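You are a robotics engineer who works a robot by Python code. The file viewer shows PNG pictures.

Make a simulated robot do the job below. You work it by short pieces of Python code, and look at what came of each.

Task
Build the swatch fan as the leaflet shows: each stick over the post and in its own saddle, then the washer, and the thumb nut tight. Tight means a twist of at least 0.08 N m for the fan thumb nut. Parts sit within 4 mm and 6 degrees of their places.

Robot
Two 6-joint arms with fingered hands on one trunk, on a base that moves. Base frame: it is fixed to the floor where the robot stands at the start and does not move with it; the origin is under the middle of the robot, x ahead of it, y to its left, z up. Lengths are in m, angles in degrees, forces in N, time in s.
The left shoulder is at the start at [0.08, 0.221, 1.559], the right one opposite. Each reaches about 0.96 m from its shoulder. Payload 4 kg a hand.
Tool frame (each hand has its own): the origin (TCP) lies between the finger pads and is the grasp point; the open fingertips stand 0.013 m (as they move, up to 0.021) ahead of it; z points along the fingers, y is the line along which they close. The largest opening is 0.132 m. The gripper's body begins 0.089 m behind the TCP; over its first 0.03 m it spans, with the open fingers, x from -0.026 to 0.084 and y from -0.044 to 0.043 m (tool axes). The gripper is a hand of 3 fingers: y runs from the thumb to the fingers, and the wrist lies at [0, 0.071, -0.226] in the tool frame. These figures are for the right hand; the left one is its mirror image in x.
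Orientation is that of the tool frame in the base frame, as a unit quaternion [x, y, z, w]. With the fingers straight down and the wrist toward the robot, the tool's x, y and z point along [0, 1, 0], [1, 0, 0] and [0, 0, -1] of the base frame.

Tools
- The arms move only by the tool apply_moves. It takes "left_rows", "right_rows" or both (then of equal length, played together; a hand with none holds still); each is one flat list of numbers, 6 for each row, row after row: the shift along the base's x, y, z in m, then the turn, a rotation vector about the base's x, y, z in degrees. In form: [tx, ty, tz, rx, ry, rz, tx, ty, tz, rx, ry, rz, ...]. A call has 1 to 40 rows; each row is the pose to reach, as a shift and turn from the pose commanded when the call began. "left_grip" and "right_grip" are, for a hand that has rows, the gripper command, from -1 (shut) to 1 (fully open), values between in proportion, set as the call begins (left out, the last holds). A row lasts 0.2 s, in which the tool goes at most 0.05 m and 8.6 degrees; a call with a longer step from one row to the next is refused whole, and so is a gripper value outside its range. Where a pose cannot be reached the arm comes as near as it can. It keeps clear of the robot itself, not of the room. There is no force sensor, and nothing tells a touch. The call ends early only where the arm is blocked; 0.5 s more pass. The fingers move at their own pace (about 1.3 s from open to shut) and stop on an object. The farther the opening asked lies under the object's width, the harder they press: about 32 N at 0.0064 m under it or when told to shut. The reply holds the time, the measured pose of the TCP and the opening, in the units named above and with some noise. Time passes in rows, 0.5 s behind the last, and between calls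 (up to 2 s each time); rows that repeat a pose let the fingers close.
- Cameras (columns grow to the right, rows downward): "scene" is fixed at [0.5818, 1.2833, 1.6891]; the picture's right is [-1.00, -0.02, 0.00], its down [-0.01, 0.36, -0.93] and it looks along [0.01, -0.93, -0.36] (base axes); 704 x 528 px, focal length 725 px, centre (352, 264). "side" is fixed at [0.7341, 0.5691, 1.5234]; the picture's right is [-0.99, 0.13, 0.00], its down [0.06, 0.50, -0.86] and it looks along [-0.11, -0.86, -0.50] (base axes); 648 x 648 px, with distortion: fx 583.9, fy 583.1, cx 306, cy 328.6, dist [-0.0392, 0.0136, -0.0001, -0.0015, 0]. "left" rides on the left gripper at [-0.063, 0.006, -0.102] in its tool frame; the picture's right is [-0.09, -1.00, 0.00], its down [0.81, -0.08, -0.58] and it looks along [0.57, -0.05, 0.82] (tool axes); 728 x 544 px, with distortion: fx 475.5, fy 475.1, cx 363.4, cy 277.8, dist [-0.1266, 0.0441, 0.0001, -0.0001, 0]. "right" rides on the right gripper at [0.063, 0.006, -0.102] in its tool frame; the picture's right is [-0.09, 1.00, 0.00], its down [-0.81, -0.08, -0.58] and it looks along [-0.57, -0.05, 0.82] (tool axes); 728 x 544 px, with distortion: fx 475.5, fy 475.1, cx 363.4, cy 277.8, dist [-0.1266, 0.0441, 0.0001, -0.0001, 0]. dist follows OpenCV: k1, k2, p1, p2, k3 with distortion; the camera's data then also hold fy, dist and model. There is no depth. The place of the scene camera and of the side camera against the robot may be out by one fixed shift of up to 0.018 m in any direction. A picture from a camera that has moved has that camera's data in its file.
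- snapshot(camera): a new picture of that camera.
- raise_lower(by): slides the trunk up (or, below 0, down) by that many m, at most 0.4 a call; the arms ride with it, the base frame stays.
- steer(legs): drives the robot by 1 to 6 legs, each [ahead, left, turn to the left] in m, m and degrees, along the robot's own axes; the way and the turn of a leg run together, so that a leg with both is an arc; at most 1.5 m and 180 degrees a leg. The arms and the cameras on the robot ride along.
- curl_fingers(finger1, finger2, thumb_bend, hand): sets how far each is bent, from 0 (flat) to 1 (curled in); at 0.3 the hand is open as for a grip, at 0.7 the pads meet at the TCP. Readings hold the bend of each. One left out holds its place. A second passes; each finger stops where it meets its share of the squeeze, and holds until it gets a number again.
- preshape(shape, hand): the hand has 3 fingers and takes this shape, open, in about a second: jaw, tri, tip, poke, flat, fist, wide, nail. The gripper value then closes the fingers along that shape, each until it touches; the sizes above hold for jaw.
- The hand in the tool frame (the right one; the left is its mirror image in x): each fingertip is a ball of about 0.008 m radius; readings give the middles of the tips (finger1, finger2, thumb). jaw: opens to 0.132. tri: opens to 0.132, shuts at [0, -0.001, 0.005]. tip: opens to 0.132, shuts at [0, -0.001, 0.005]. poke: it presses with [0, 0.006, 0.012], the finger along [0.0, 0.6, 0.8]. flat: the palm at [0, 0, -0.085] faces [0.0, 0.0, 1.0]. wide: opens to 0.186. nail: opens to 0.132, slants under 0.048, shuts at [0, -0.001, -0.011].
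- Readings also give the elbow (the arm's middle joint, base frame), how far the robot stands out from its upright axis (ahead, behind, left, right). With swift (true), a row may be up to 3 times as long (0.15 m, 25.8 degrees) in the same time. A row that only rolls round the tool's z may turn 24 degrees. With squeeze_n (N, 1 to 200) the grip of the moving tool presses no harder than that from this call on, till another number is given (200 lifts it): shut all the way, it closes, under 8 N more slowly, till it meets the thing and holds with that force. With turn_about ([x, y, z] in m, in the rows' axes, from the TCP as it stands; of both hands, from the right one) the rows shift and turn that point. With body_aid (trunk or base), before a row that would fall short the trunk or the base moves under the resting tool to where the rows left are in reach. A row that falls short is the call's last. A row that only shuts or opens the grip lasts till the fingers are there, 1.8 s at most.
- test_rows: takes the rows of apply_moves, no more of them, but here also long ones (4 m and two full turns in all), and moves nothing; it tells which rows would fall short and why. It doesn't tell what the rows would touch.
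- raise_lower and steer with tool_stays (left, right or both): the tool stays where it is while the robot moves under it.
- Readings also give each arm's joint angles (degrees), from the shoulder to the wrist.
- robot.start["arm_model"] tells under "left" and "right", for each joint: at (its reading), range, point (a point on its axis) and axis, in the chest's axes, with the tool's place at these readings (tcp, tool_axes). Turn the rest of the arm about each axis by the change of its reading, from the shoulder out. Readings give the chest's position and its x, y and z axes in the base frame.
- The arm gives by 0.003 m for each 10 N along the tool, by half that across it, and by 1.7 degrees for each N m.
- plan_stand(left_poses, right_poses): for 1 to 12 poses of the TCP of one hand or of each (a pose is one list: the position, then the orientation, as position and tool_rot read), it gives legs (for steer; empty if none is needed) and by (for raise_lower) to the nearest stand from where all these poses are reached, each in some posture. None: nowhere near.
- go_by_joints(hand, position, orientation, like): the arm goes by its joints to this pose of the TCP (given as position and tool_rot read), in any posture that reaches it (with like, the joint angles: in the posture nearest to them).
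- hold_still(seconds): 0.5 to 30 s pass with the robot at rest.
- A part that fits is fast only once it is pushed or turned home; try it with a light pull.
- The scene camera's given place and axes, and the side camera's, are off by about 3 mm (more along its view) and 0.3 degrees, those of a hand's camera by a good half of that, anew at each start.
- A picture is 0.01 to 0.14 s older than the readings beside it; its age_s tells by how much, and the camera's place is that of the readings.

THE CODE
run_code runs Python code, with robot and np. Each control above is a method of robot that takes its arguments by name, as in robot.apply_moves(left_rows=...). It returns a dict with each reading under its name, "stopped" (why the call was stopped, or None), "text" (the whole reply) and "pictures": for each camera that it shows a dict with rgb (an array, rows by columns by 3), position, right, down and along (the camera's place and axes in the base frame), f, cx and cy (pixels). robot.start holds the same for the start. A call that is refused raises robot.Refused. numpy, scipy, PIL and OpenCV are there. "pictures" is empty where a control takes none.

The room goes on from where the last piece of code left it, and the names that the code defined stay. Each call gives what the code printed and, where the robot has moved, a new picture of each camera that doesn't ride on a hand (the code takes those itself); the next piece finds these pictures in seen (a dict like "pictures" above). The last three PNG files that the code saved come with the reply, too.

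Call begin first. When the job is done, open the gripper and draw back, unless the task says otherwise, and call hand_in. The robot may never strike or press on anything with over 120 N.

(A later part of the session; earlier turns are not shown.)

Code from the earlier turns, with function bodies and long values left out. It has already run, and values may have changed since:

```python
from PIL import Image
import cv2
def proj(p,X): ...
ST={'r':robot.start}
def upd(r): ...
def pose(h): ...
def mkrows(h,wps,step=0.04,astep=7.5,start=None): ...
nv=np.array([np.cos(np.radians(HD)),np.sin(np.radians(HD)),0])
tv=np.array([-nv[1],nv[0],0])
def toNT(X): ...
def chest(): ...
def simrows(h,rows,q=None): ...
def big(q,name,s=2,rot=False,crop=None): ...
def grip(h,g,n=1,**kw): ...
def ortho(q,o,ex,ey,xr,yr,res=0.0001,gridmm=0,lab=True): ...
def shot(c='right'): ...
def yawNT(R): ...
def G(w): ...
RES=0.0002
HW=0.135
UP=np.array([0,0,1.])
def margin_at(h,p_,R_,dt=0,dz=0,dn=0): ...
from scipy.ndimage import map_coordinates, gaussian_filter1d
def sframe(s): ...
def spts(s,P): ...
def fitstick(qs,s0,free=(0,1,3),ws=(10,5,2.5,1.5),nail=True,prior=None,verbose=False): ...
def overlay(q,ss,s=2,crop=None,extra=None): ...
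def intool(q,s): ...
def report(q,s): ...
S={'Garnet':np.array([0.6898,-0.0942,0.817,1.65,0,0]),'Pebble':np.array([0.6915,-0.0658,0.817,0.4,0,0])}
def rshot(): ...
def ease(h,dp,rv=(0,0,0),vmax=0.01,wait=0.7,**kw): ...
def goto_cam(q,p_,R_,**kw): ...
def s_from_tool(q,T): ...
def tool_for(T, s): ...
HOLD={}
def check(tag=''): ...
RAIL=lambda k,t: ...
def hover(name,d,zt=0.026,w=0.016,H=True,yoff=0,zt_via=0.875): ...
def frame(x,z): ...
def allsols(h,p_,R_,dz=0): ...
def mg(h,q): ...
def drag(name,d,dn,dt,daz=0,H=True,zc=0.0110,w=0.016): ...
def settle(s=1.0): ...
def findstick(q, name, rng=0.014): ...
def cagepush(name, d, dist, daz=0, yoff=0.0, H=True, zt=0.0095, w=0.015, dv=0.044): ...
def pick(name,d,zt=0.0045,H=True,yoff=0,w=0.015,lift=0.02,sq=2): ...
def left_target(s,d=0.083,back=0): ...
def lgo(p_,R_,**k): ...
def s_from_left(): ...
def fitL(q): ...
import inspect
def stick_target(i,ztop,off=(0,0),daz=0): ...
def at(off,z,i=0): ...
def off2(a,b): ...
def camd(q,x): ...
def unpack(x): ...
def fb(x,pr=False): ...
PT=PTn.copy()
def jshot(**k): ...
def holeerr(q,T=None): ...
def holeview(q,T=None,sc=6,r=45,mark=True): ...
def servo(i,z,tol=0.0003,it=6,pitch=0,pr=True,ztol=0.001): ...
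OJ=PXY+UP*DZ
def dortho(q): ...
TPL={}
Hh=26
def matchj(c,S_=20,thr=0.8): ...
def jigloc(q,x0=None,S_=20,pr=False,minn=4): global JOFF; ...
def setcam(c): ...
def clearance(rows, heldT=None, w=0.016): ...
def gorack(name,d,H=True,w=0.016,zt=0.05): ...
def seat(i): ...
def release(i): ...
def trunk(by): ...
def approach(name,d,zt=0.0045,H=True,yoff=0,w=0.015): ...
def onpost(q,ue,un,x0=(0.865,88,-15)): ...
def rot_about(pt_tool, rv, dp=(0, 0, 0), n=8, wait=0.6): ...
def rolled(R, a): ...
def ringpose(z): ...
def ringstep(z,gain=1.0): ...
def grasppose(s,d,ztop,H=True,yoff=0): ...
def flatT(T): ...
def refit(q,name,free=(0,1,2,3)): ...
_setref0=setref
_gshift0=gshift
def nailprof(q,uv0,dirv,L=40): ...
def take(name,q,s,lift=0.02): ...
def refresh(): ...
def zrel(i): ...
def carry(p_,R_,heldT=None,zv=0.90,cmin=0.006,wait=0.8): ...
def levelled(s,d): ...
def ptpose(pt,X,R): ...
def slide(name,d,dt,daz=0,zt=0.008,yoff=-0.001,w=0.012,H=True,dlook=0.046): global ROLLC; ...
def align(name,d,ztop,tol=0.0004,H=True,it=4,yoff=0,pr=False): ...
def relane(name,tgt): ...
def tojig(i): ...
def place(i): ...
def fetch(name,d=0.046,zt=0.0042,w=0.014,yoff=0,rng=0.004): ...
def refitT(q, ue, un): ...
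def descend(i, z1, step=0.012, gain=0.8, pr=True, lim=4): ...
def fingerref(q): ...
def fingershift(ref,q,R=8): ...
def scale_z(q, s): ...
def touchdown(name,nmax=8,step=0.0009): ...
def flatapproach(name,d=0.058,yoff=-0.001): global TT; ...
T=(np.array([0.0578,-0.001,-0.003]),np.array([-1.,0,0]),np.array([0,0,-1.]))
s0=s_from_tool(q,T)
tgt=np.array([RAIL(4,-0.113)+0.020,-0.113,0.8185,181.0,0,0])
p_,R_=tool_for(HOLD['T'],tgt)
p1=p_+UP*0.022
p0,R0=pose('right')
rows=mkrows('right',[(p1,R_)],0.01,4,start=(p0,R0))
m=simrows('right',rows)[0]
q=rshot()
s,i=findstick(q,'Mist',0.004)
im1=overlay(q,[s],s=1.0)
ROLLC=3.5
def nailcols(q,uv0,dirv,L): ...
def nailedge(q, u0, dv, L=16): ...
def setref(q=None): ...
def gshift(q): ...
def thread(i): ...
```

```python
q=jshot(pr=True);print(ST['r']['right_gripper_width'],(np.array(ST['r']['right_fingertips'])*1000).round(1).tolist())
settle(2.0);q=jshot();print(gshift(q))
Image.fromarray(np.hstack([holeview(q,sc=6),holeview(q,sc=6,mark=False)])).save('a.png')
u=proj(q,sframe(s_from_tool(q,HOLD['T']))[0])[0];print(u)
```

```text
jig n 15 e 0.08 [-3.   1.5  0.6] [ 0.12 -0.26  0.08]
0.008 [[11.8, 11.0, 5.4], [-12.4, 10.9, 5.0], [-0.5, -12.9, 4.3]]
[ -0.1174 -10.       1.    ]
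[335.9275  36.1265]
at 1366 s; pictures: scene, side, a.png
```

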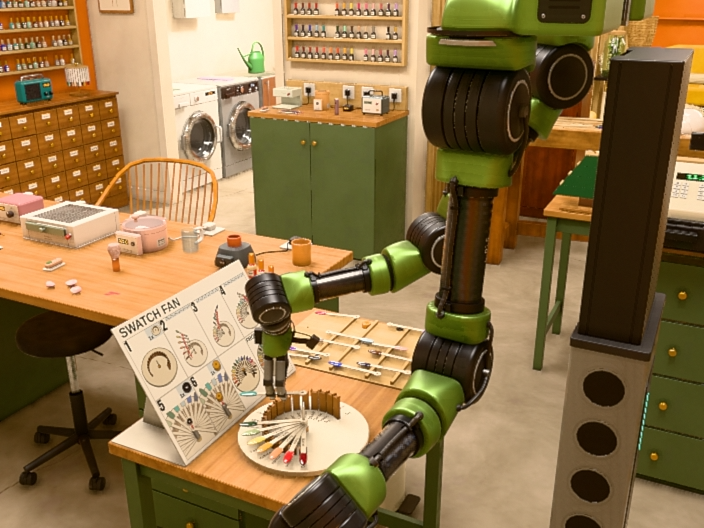

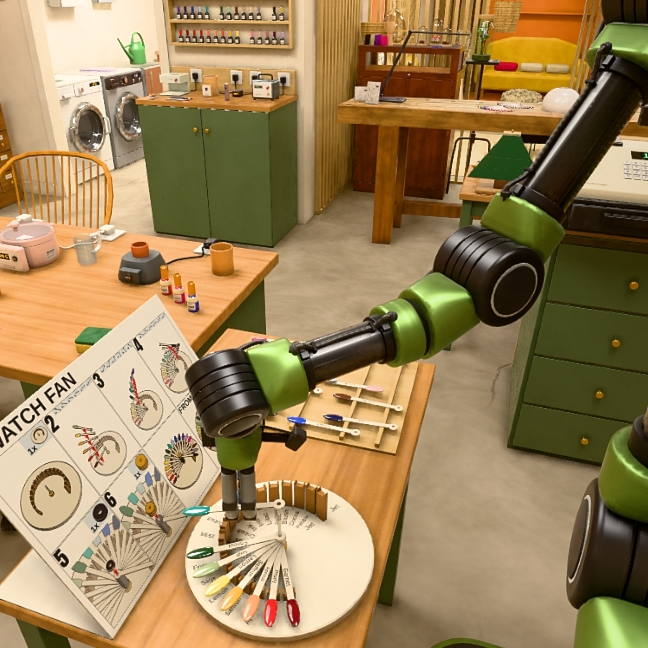

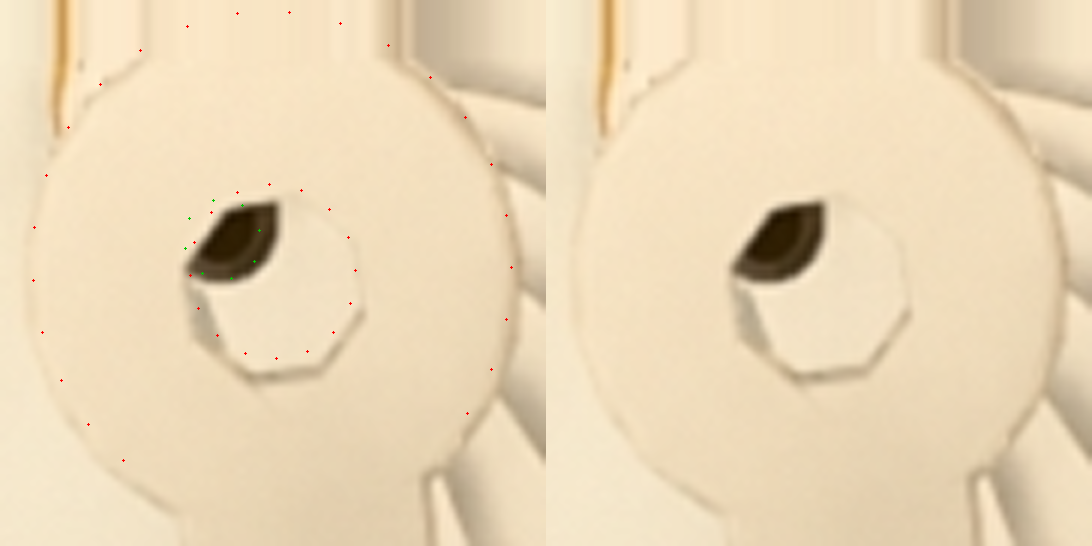

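```python
HOLD['T']=refitT(q,np.array([336.3,39.0]),np.array([378.5,351.3]));setref(q)
def zrel(i):
    p_,R_=tool_for(HOLD['T'],stick_target(i,0.0));low=min((p_+R_.apply([sx*0.012,0.0115,0.0164]))[2] for sx in(-1,1))
    return seat(i)+0.0011-low
print(zrel(7),seat(7))
def finish(i):
    q,e,s=servo(i,0.8915,tol=0.00038,it=8);assert np.linalg.norm(e)<0.0006
    q,ims=thread(i);g=gshift(q)
    Image.fromarray(np.hstack(ims[:4])).save('a.png')
    assert abs(g[0])<1.5,g
    q=release(i);ease('right',(0,0,0.025),vmax=0.02,wait=0);return q
q=finish(7)
```

```text
d,y,yaw,droop [46.3  -0.2   0.88  5.17]
0.8573414449236743 0.8431000000000001
   err mm [-0.59 -2.11] z 0.9090 daz -0.1 pitch -5.0 n 14
   err mm [-0.03  0.14] z 0.8909 daz 0.3 pitch 0.1 n 12
   z 0.8817 (0.7) err [-0.09  0.27] daz 0.3 shift [-0.1 -0.5  1. ] n 12
   z 0.8739 (0.4) err [-0.16  0.93] daz 0.3 shift [-0.8 -3.8  1. ] n 11
   z 0.8657 (0.1) err [ 0.38 -0.33] daz 0.3 shift [ -0.9 -14.5   1. ] n 13
Traceback (most recent call last):
  File "code177", line 12, in <module>
    q=finish(7)
  File "code177", line 8, in finish
    q,ims=thread(i);g=gshift(q)
          ~~~~~~^^^
  File "code175", line 24, in thread
    if zrel(i)<0.880: q,ims2=descend(i,zrel(i),step=0.009,gain=0.7,lim=5);ims=ims+ims2[1:]
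                             ~~~~~~~^^^^^^^^^^^^^^^^^^^^^^^^^^^^^^^^^^^^^
  File "code160", line 13, in descend
    if np.abs(g[:2]).max()>lim: big(q,'err.png',1.5);raise RuntimeError('stick moved in grip')
                                                     ^^^^^^^^^^^^^^^^^^^^^^^^^^^^^^^^^^^^^^^^^
RuntimeError: stick moved in grip
at 1373 s; pictures: scene, side, err.png
```

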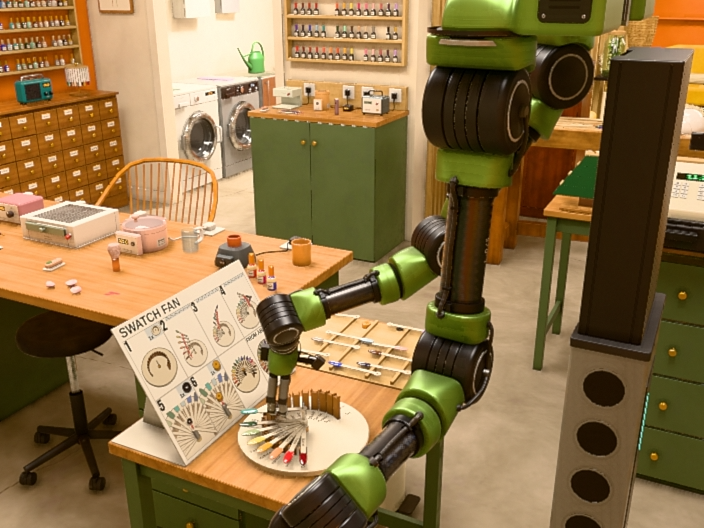

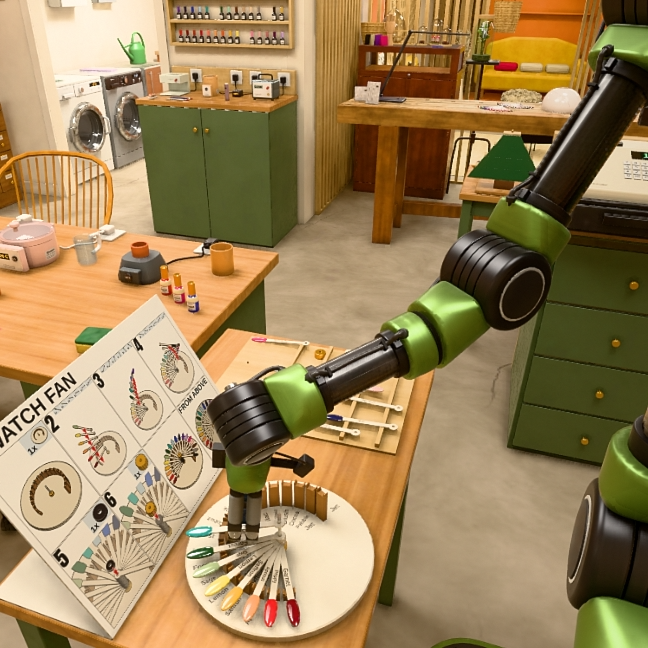

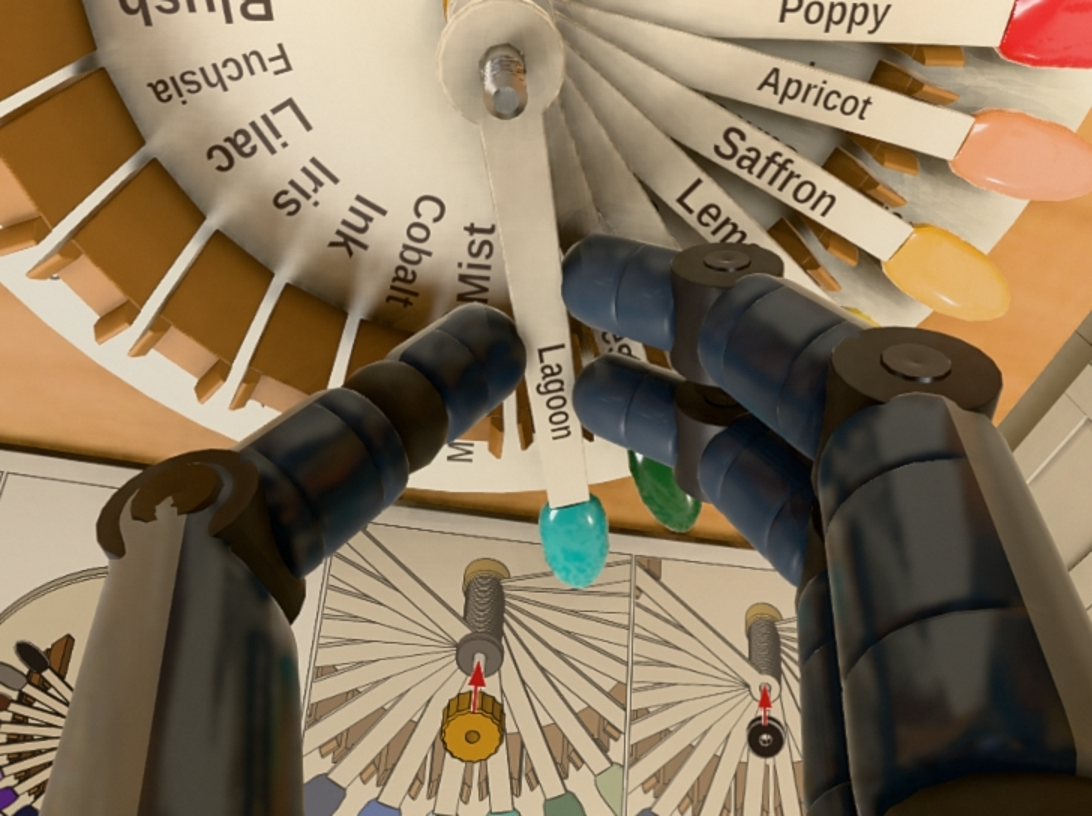

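```python
q=jshot();R0=pose('right')[1];ims=[]
for dp in([0.0003,-0.0002,0.004],[0,0,0.0035]):
    ease('right',R0.apply([dp[0],dp[1],0])*[1,1,0]-UP*dp[2],wait=0.5);q=jshot();e,s=holeerr(q)
    u0,dv,m0=HOLD['np'];print('z %.4f'%s[2],e*1000,nailedge(q,u0,dv,30)[0]-m0);ims.append(overlay(q,[],s=2.5,crop=(250,0,480,430)))
Image.fromarray(np.hstack(ims)).save('a.png')
```

```text
z 0.8615 [-0.2347  0.0043] -26.75
z 0.8587 [ 0.0365 -0.4588] -23.75
at 1375 s; pictures: scene, side, a.png
```

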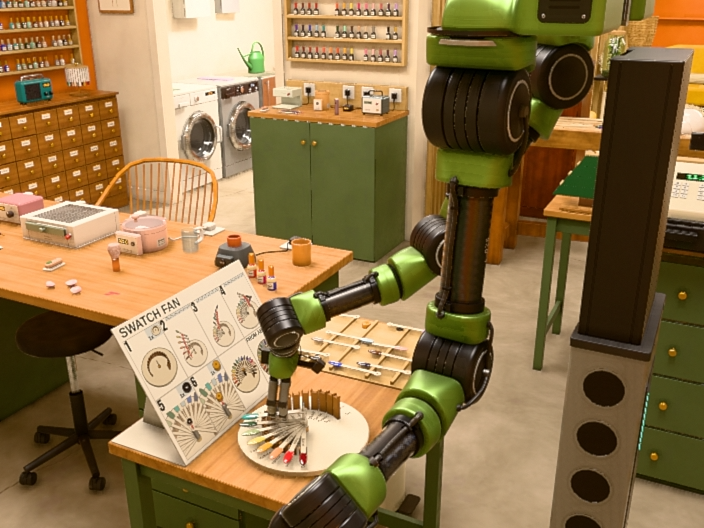

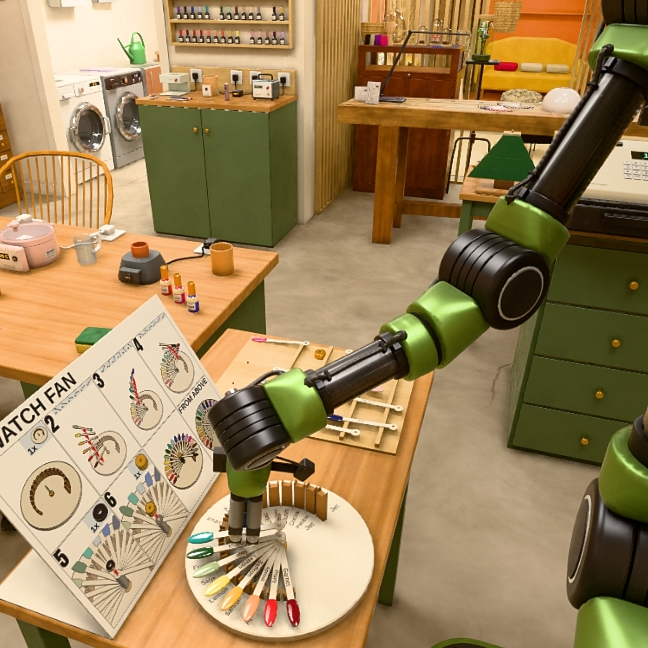

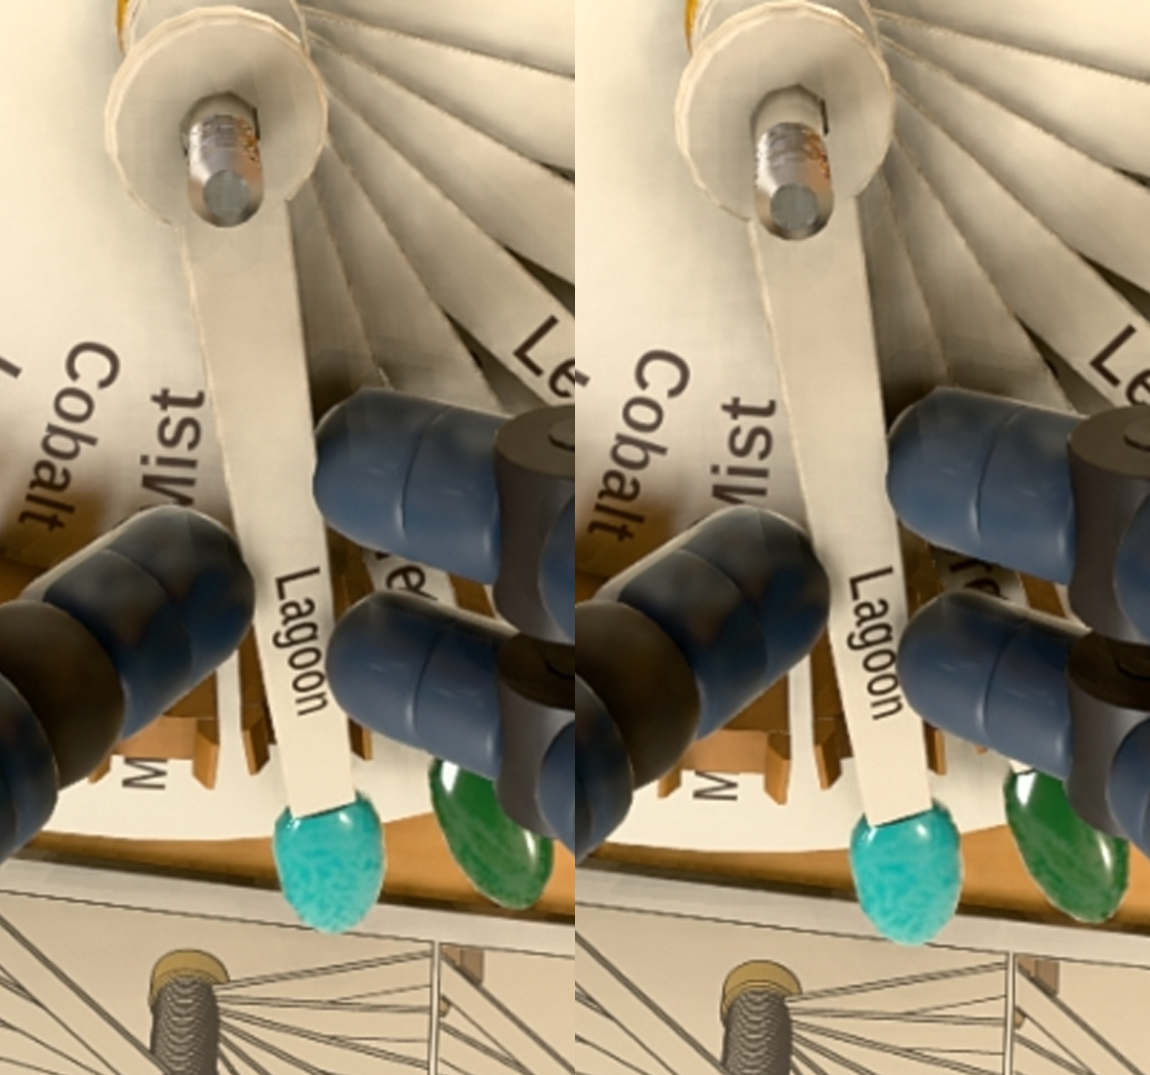

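```python
q=release(7)
qs=shot('side');big(qs,'a.png',s=6,crop=(170,470,350,640))
```

```text
at 1379 s; pictures: scene, side, b.png, a.png
```

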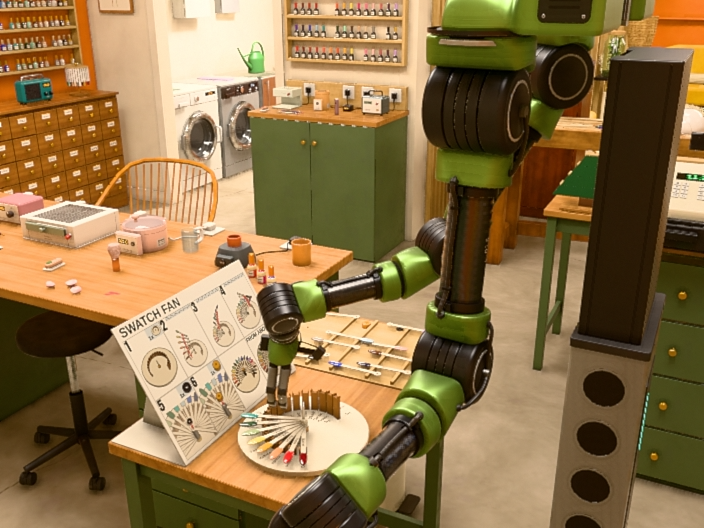

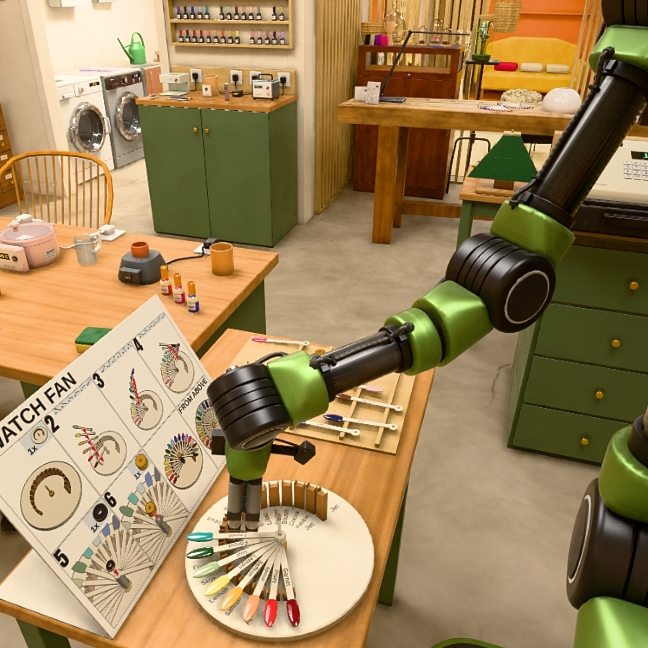

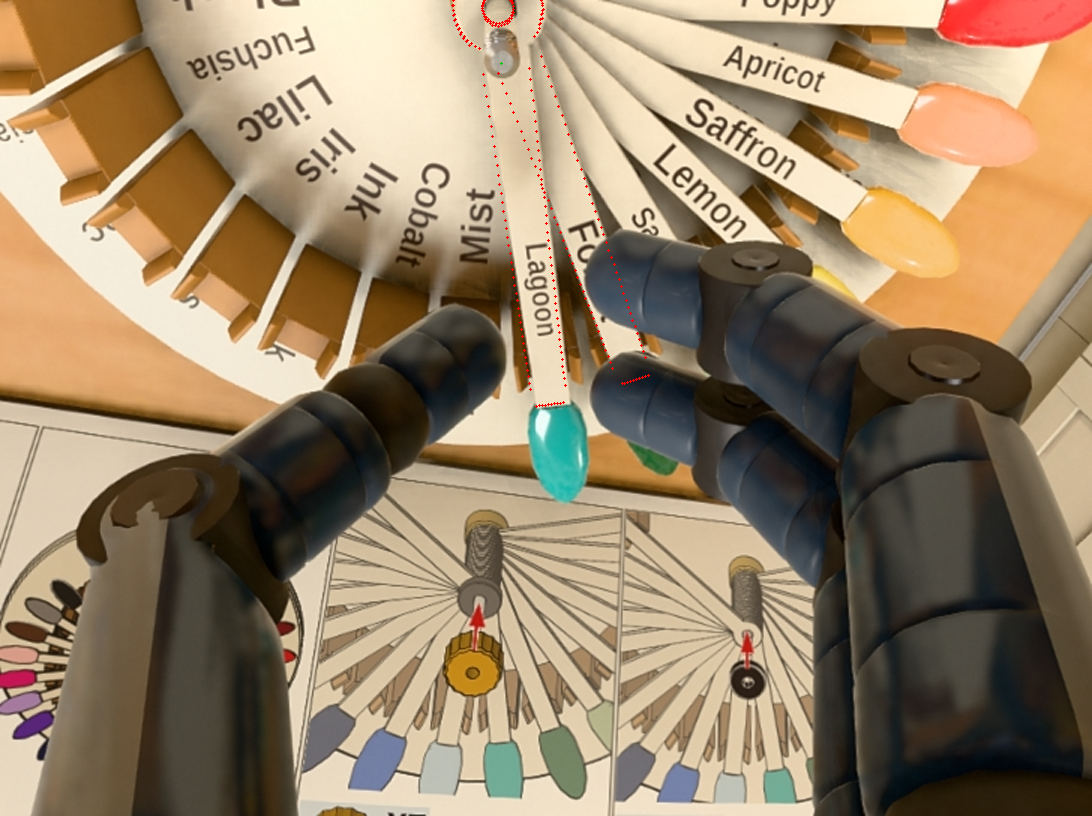

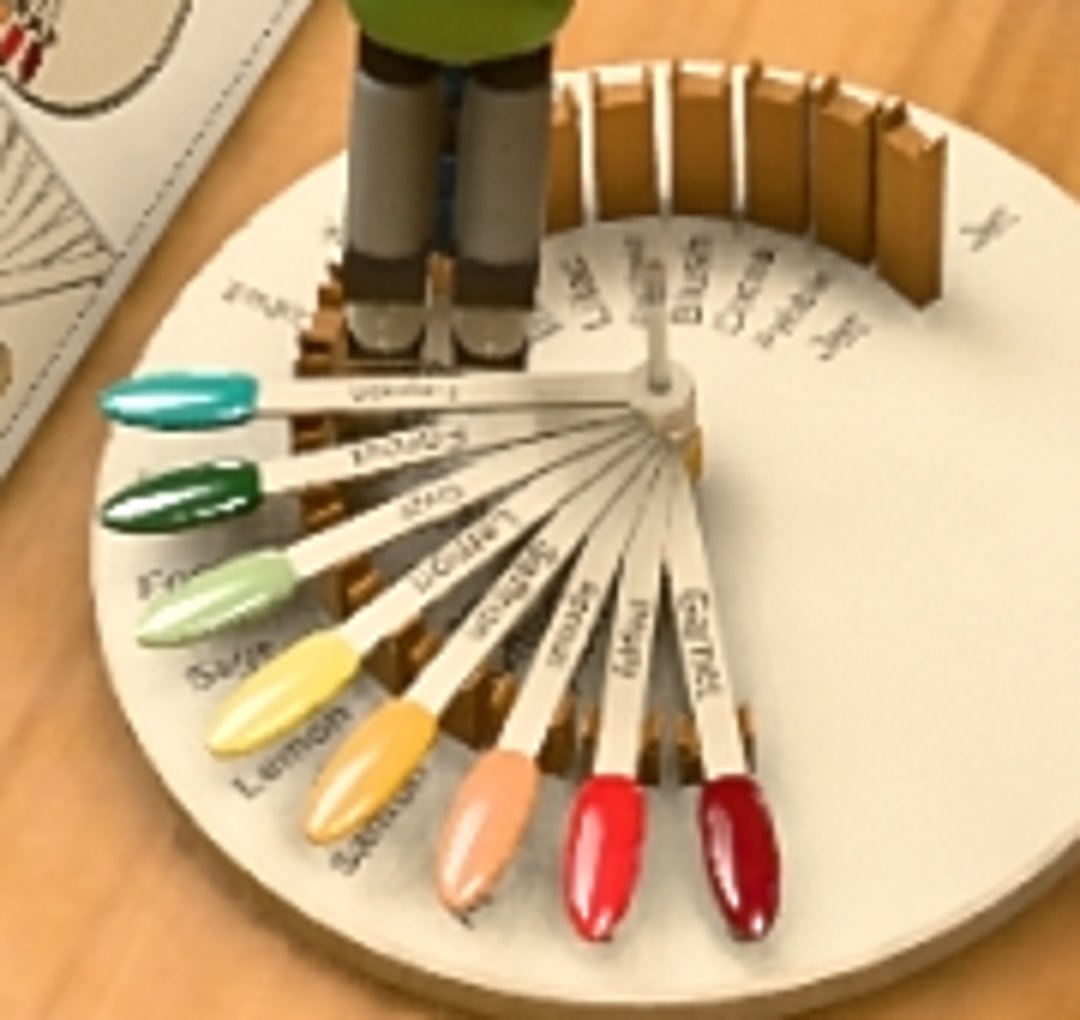

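```python
import inspect
ease('right',(0,0,0.025),vmax=0.02,wait=0.5)
q=jshot(pr=True);big(q,'a.png',1.5)
print(toNT(pose('right')[0]),yawNT(pose('right')[1]) if True else '')
im=ortho(q,OJ,tv,nv,(-HW,HW),(-HW,HW),res=RES);print(im.shape,HW,RES,Hh,OJ)
im=im.copy()
for j,(cx,cy,X_,T_,n_) in TPL.items(): cv2.rectangle(im,(cx-Hh,cy-Hh),(cx+Hh,cy+Hh),(255,0,0),1)
Image.fromarray(im).save('b.png')
print([(j,v[4]) for j,v in TPL.items()])
```

```text
jig n 13 e 0.09 [-3.6  0.5  0.1] [ 0.11 -0.12 -0.07]
[0.671  0.3277 0.9145] 110.1590098892969
(1350, 1350, 3) 0.135 0.0002 26 [0.698  0.004  0.8182]
[(0, 15), (1, 13), (2, 13), (3, 12), (4, 15), (5, 16), (6, 11), (7, 11), (8, 15), (9, 16), (10, 11), (11, 11), (12, 16), (13, 16), (14, 13), (15, 13), (16, 17), (17, 17), (18, 11), (19, 13), (20, 17), (21, 16), (22, 7), (23, 13), (24, 17), (25, 15), (26, 7), (27, 11), (28, 13), (29, 14), (30, 4), (31, 5), (32, 12), (33, 11), (34, 2), (35, 4), (36, 12), (37, 11), (38, 3), (39, 4), (40, 12), (41, 12), (42, 3), (43, 5), (44, 12), (45, 11), (46, 4), (48, 12), (49, 10), (50, 3), (52, 12), (53, 9), (56, 12), (57, 11), (60, 12), (61, 10), (64, 12), (65, 10), (68, 12), (69, 10)]
at 1382 s; pictures: scene, side, a.png, b.png
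```

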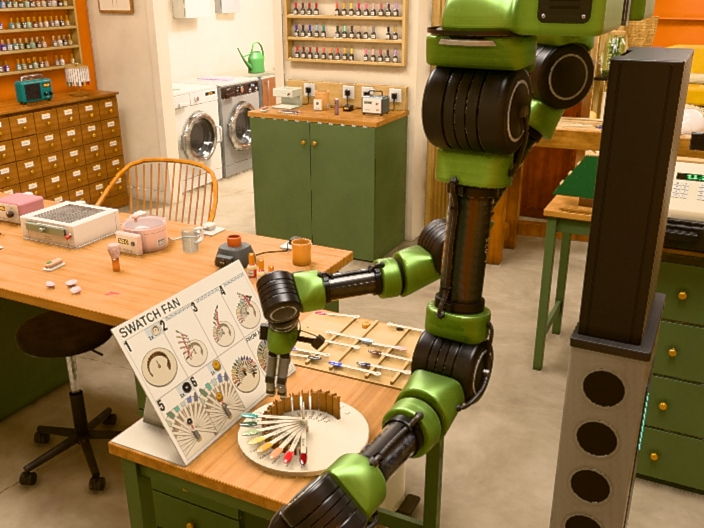

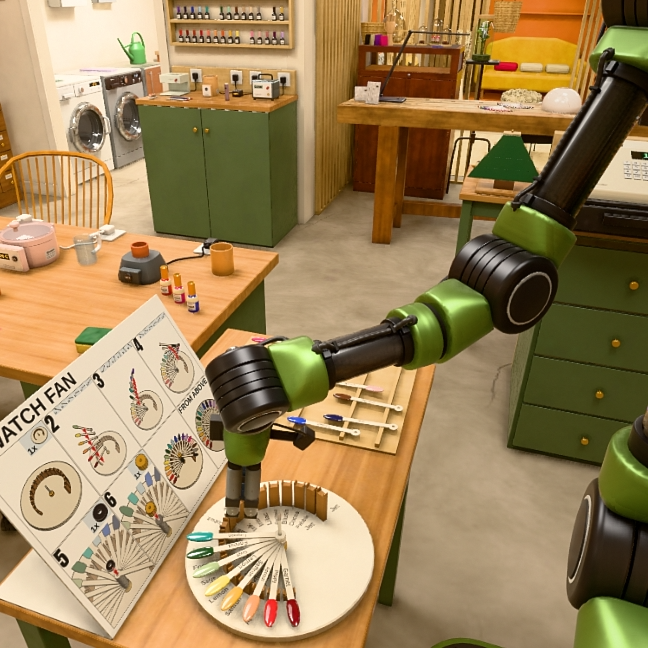

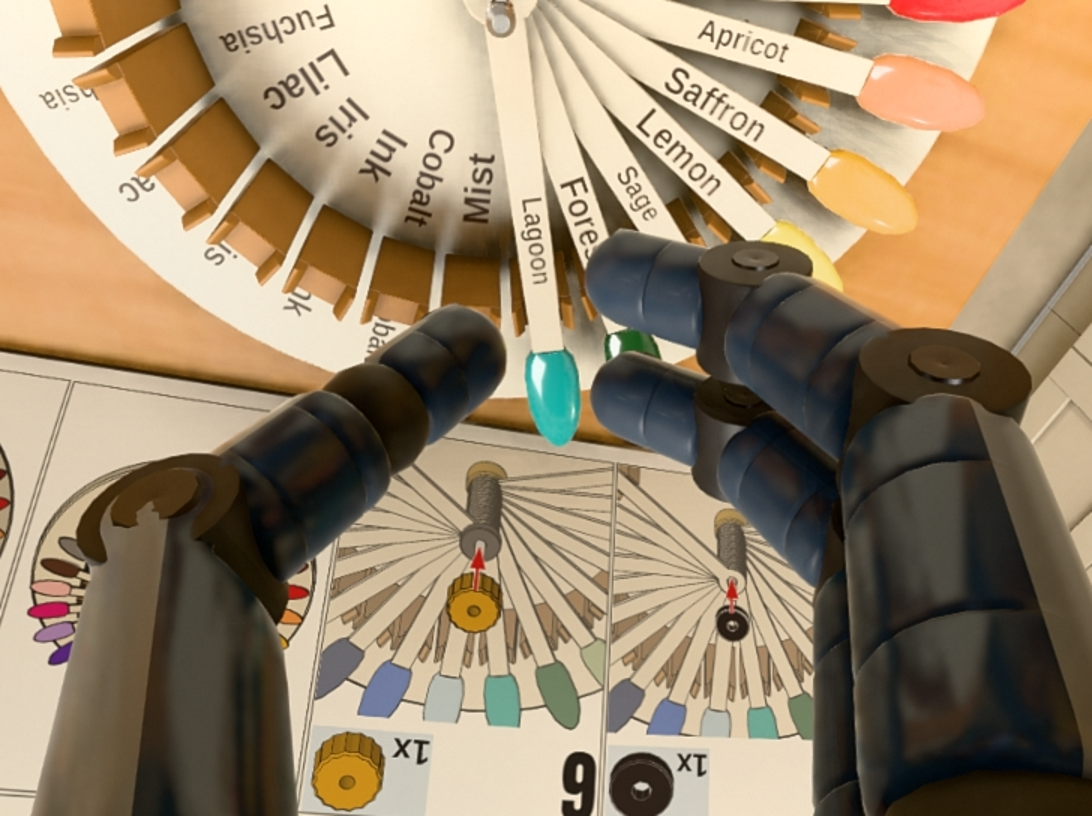

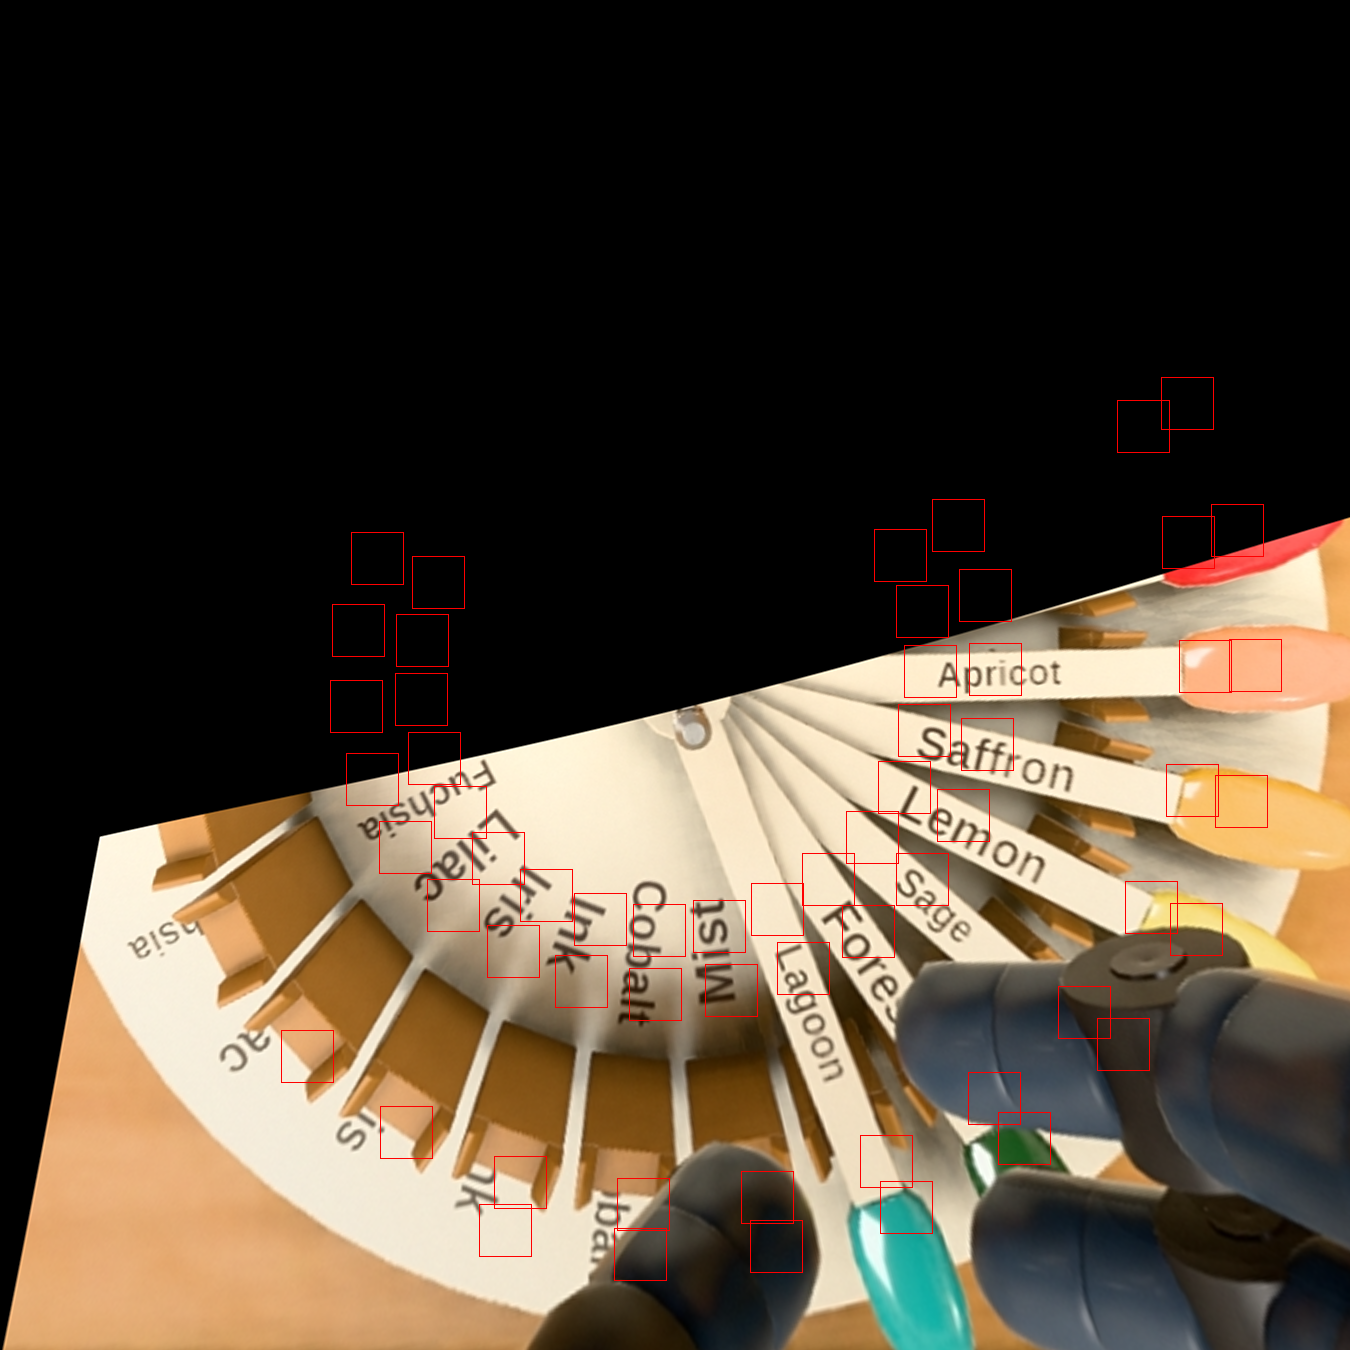

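```python
print('chest',toNT(chest()[0]))
for nm,d in(('Mist',0.046),('Cobalt',0.047),('Ink',0.046),('Cocoa',0.046),('Pebble',0.046)):
    p_,R_=grasppose(S[nm],d,0.0042);print(nm,[round(margin_at('right',p_,R_,dz=dz)[0],1) for dz in(-0.08,-0.04,0,0.05)])
def placepose(i,z=0.8915,roll=3.5,d=0.046):
    global ROLLC
    rc=ROLLC;ROLLC=roll
    try: return grasppose(stick_target(i,z),d,0.0042)
    finally: ROLLC=rc
for dt,dz in((0,0),(0,0.055),(0.08,0.055),(0.16,0.055),(0.24,0.055),(0.32,0.055),(0.40,0.055),(0.5,0.055),(0.32,0),(0.5,0)):
    print(dt,dz,[round(margin_at('right',*placepose(i),dt=dt,dz=dz)[0]) for i in range(8,18)])
```

```text
chest [0.1777 0.2228 1.521 ]
Mist [np.float64(16.2), np.float64(22.9), np.float64(24.4), -99]
Cobalt [np.float64(14.8), np.float64(20.3), np.float64(26.1), np.float64(33.9)]
Ink [np.float64(17.0), np.float64(22.4), np.float64(27.8), np.float64(35.0)]
Cocoa [np.float64(23.2), np.float64(28.6), np.float64(34.0), np.float64(41.0)]
Pebble [np.float64(27.0), np.float64(32.8), np.float64(39.3), np.float64(22.9)]
0 0 [13, 8, 3, -1, -4, -5, -5, -2, 2, 8]
0 0.055 [17, 14, 15, 13, 10, 7, 7, 8, 11, 17]
0.08 0.055 [21, 15, 11, 7, 3, 1, 1, 2, 5, 10]
0.16 0.055 [22, 16, 11, 6, 2, 0, -2, -1, 1, 5]
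0.24 0.055 [26, 19, 13, 8, 4, 0, -2, -3, -2, 0]
0.32 0.055 [31, 25, 18, 12, 7, 3, 0, -3, -3, -2]
0.4 0.055 [38, 31, 24, 18, 12, 7, 3, 0, -2, -3]
0.5 0.055 [46, 39, 33, 26, 20, 15, 10, 6, 2, 0]
0.32 0 [24, 17, 10, 4, -2, -6, -10, -12, -13, -12]
0.5 0 [38, 31, 25, 18, 11, 6, 0, -4, -8, -10]
at 1382 s; pictures: none, as the robot has not moved
```

```python
q,s=fetch('Mist');print(s)
```

```text
carry z 0.920 turn -198 tilt 26 clear (0.0077, 17) margin 6.1
[  0.7953  -0.1125   0.8174 181.5587   0.       0.    ] {'n': [20, 23, 78, 10], 'med': [-0.58, 0.08, -0.12, 0.13], 'mad': 0.17}
hole in tool mm [46.1 -0.8 17.6] mid y,z [-0.74 17.61] yaw 0.03 pitch -0.06
aligned [  0.7942  -0.1124   0.8176 181.6383   0.    ] hole in tool mm [46.2 -0.2  4.7] mid y,z [-0.18  4.53] yaw 0.06 pitch 0.15
closed mad0.17 t 1398.7 w 0.0061 hole [46.3 -1.7  2.7] mid [0.  3.6] yaw 2.1 pitch -1.1 roll -3.2 [ 10.2  10.4 -11.6]
hole in tool mm [46.1 -1.9  4.7] mid y,z [-0.08  4.66] yaw 2.23 pitch 0.03
now    mad0.19 t 1402.3 w 0.006 hole [46.3 -1.6  1.5] mid [0.  3.7] yaw 2.0 pitch -2.7 roll -3.0 [ 10.2  10.4 -11.6]
hole in tool mm [46.1 -1.7  3.5] mid y,z [-0.08  4.77] yaw 2.07 pitch -1.53
[   0.7945   -0.1105    0.8393 -176.3889   -1.5294    0.0704]
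at 1402 s; pictures: scene, side, c.png
```

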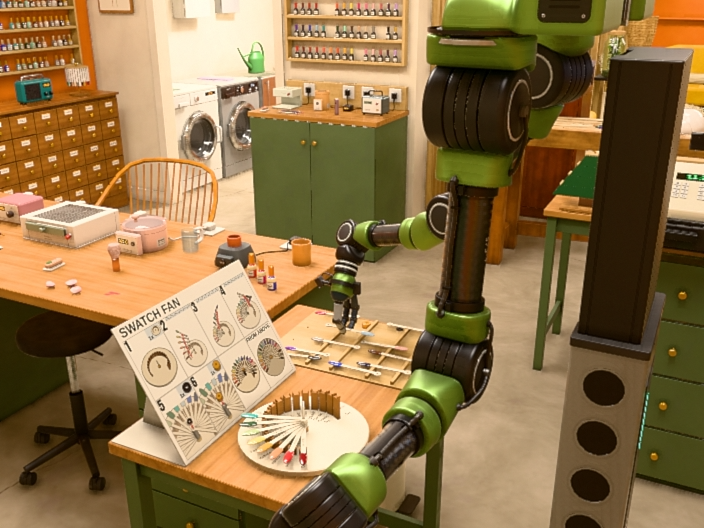

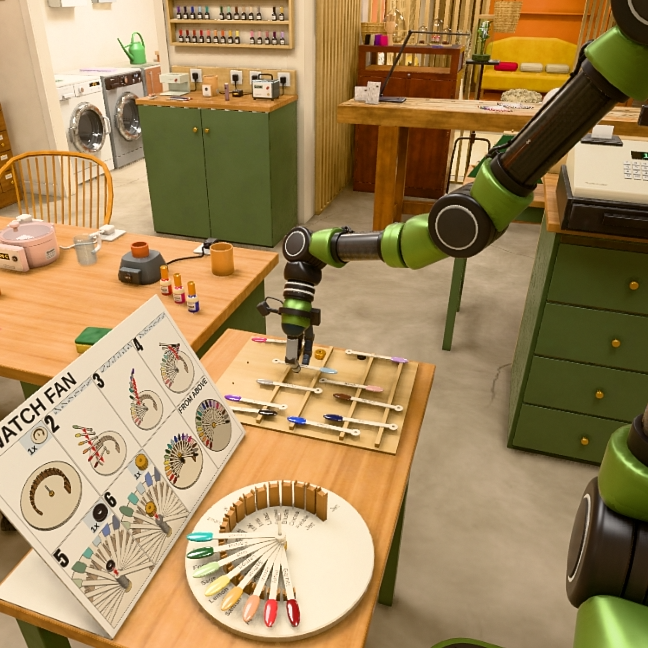

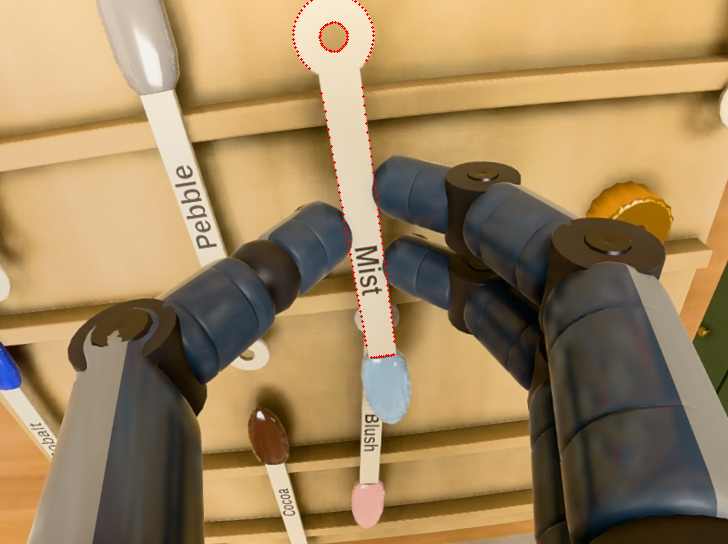

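```python
q=place(8)
```

```text
carry z 0.920 turn 183 tilt 28 clear (0.0078, 39) margin 6.0
grip shift [ 0.32 -1.    1.  ]
   err mm [-2.38 -2.14] z 0.9030 daz -0.1 pitch 0.0 n 14
   err mm [ 0.04 -0.46] z 0.8924 daz -0.1 pitch 0.1 n 14
   err mm [ 0.46 -0.01] z 0.8915 daz -0.1 pitch 0.1 n 14
   err mm [-0.54  0.46] z 0.8916 daz -0.1 pitch 0.0 n 13
   err mm [0.76 0.09] z 0.8917 daz 0.4 pitch 0.0 n 12
   err mm [-0.29 -0.02] z 0.8909 daz 0.4 pitch 0.2 n 14
   z 0.8811 (0.1) err [-0.29  0.44] daz 0.4 shift [ 0.3 -1.   1. ] n 13
   z 0.8735 (0.0) err [ 0.15 -0.26] daz 0.4 shift [-1.5  0.8  1. ] n 13
   z 0.8669 (1.2) err [-0.03  0.05] daz 0.4 shift [-1.9  1.   1. ] n 13
   z 0.8572 (-0.7) err [-0.42 -0.2 ] daz 0.3 shift [-1.7 -1.   1. ] n 12
Traceback (most recent call last):
  File "code186", line 1, in <module>
    q=place(8)
  File "code157", line 10, in place
    assert abs(g[0])<1.5,g
           ^^^^^^^^^^^^^
AssertionError: [-1.6952 -1.      1.    ]
at 1424 s; pictures: scene, side, a.png
```

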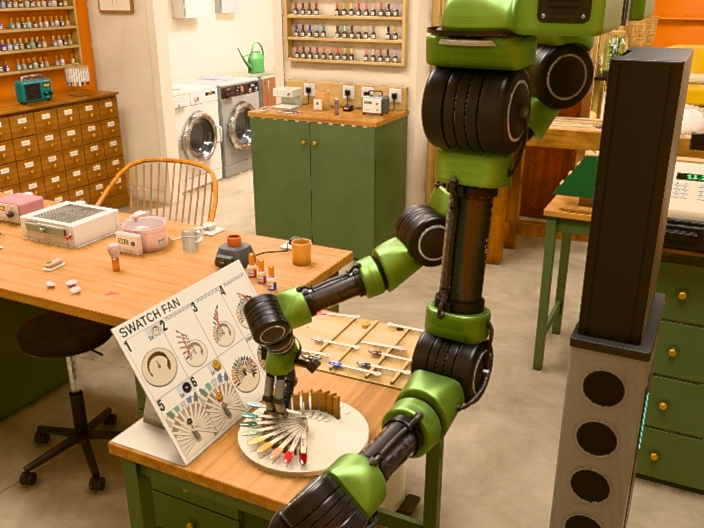

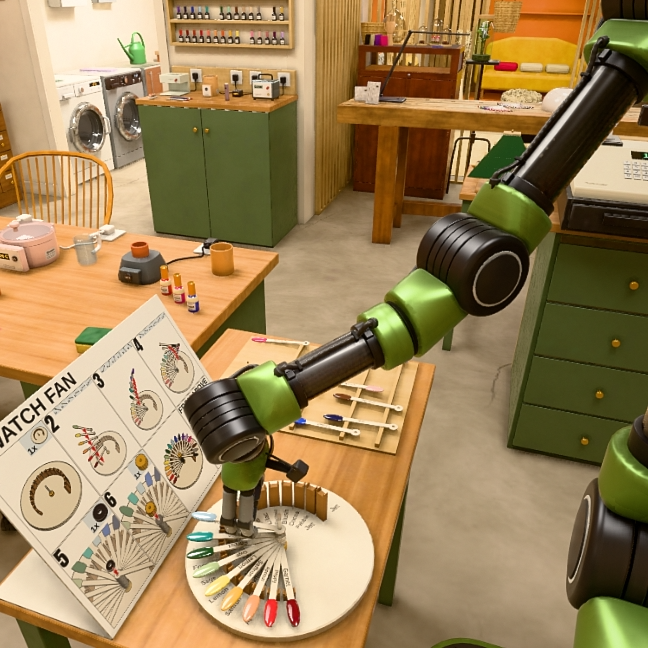

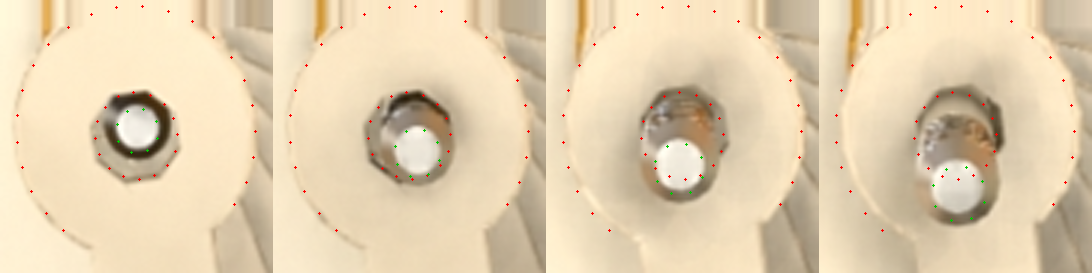

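```python
q=jshot();Image.fromarray(overlay(q,[s_from_tool(q,HOLD['T'])],s=1.5,extra=[PT])).save('a.png')
```

```text
at 1424 s; pictures: a.png
```

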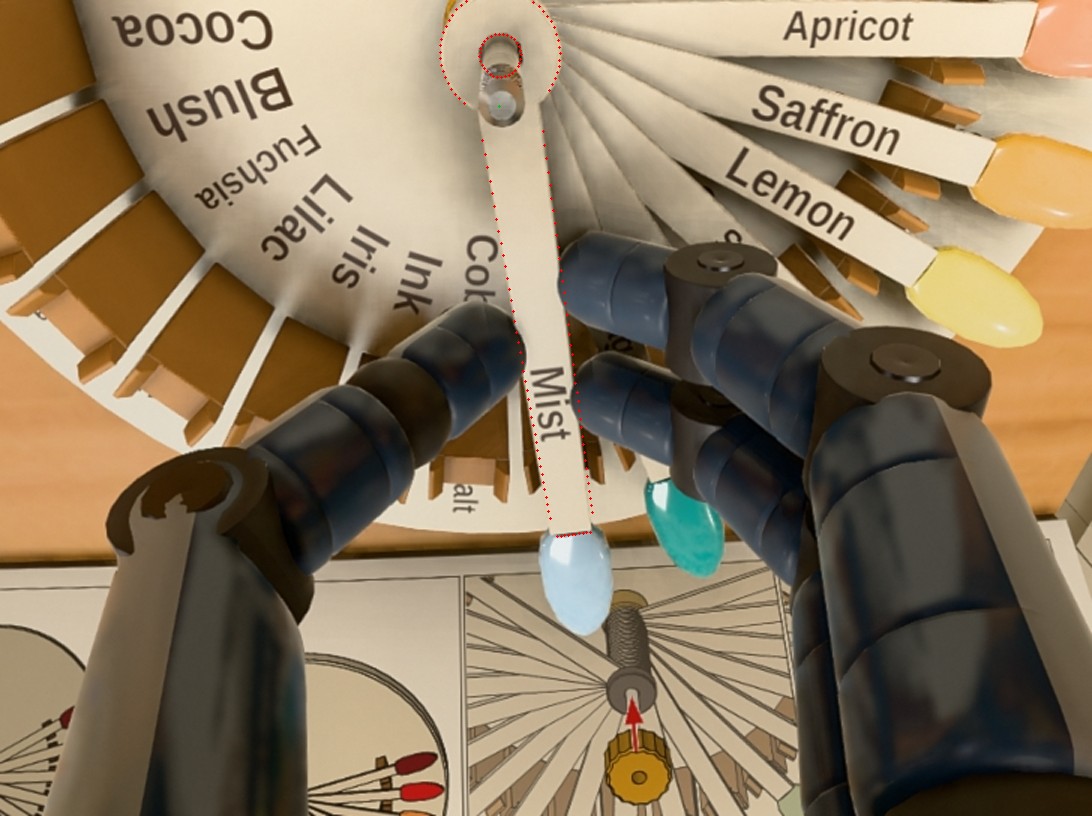

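```python
q=release(8);ease('right',(0,0,0.025),vmax=0.02,wait=0)
```

```text
at 1430 s; pictures: scene, side, b.png
```

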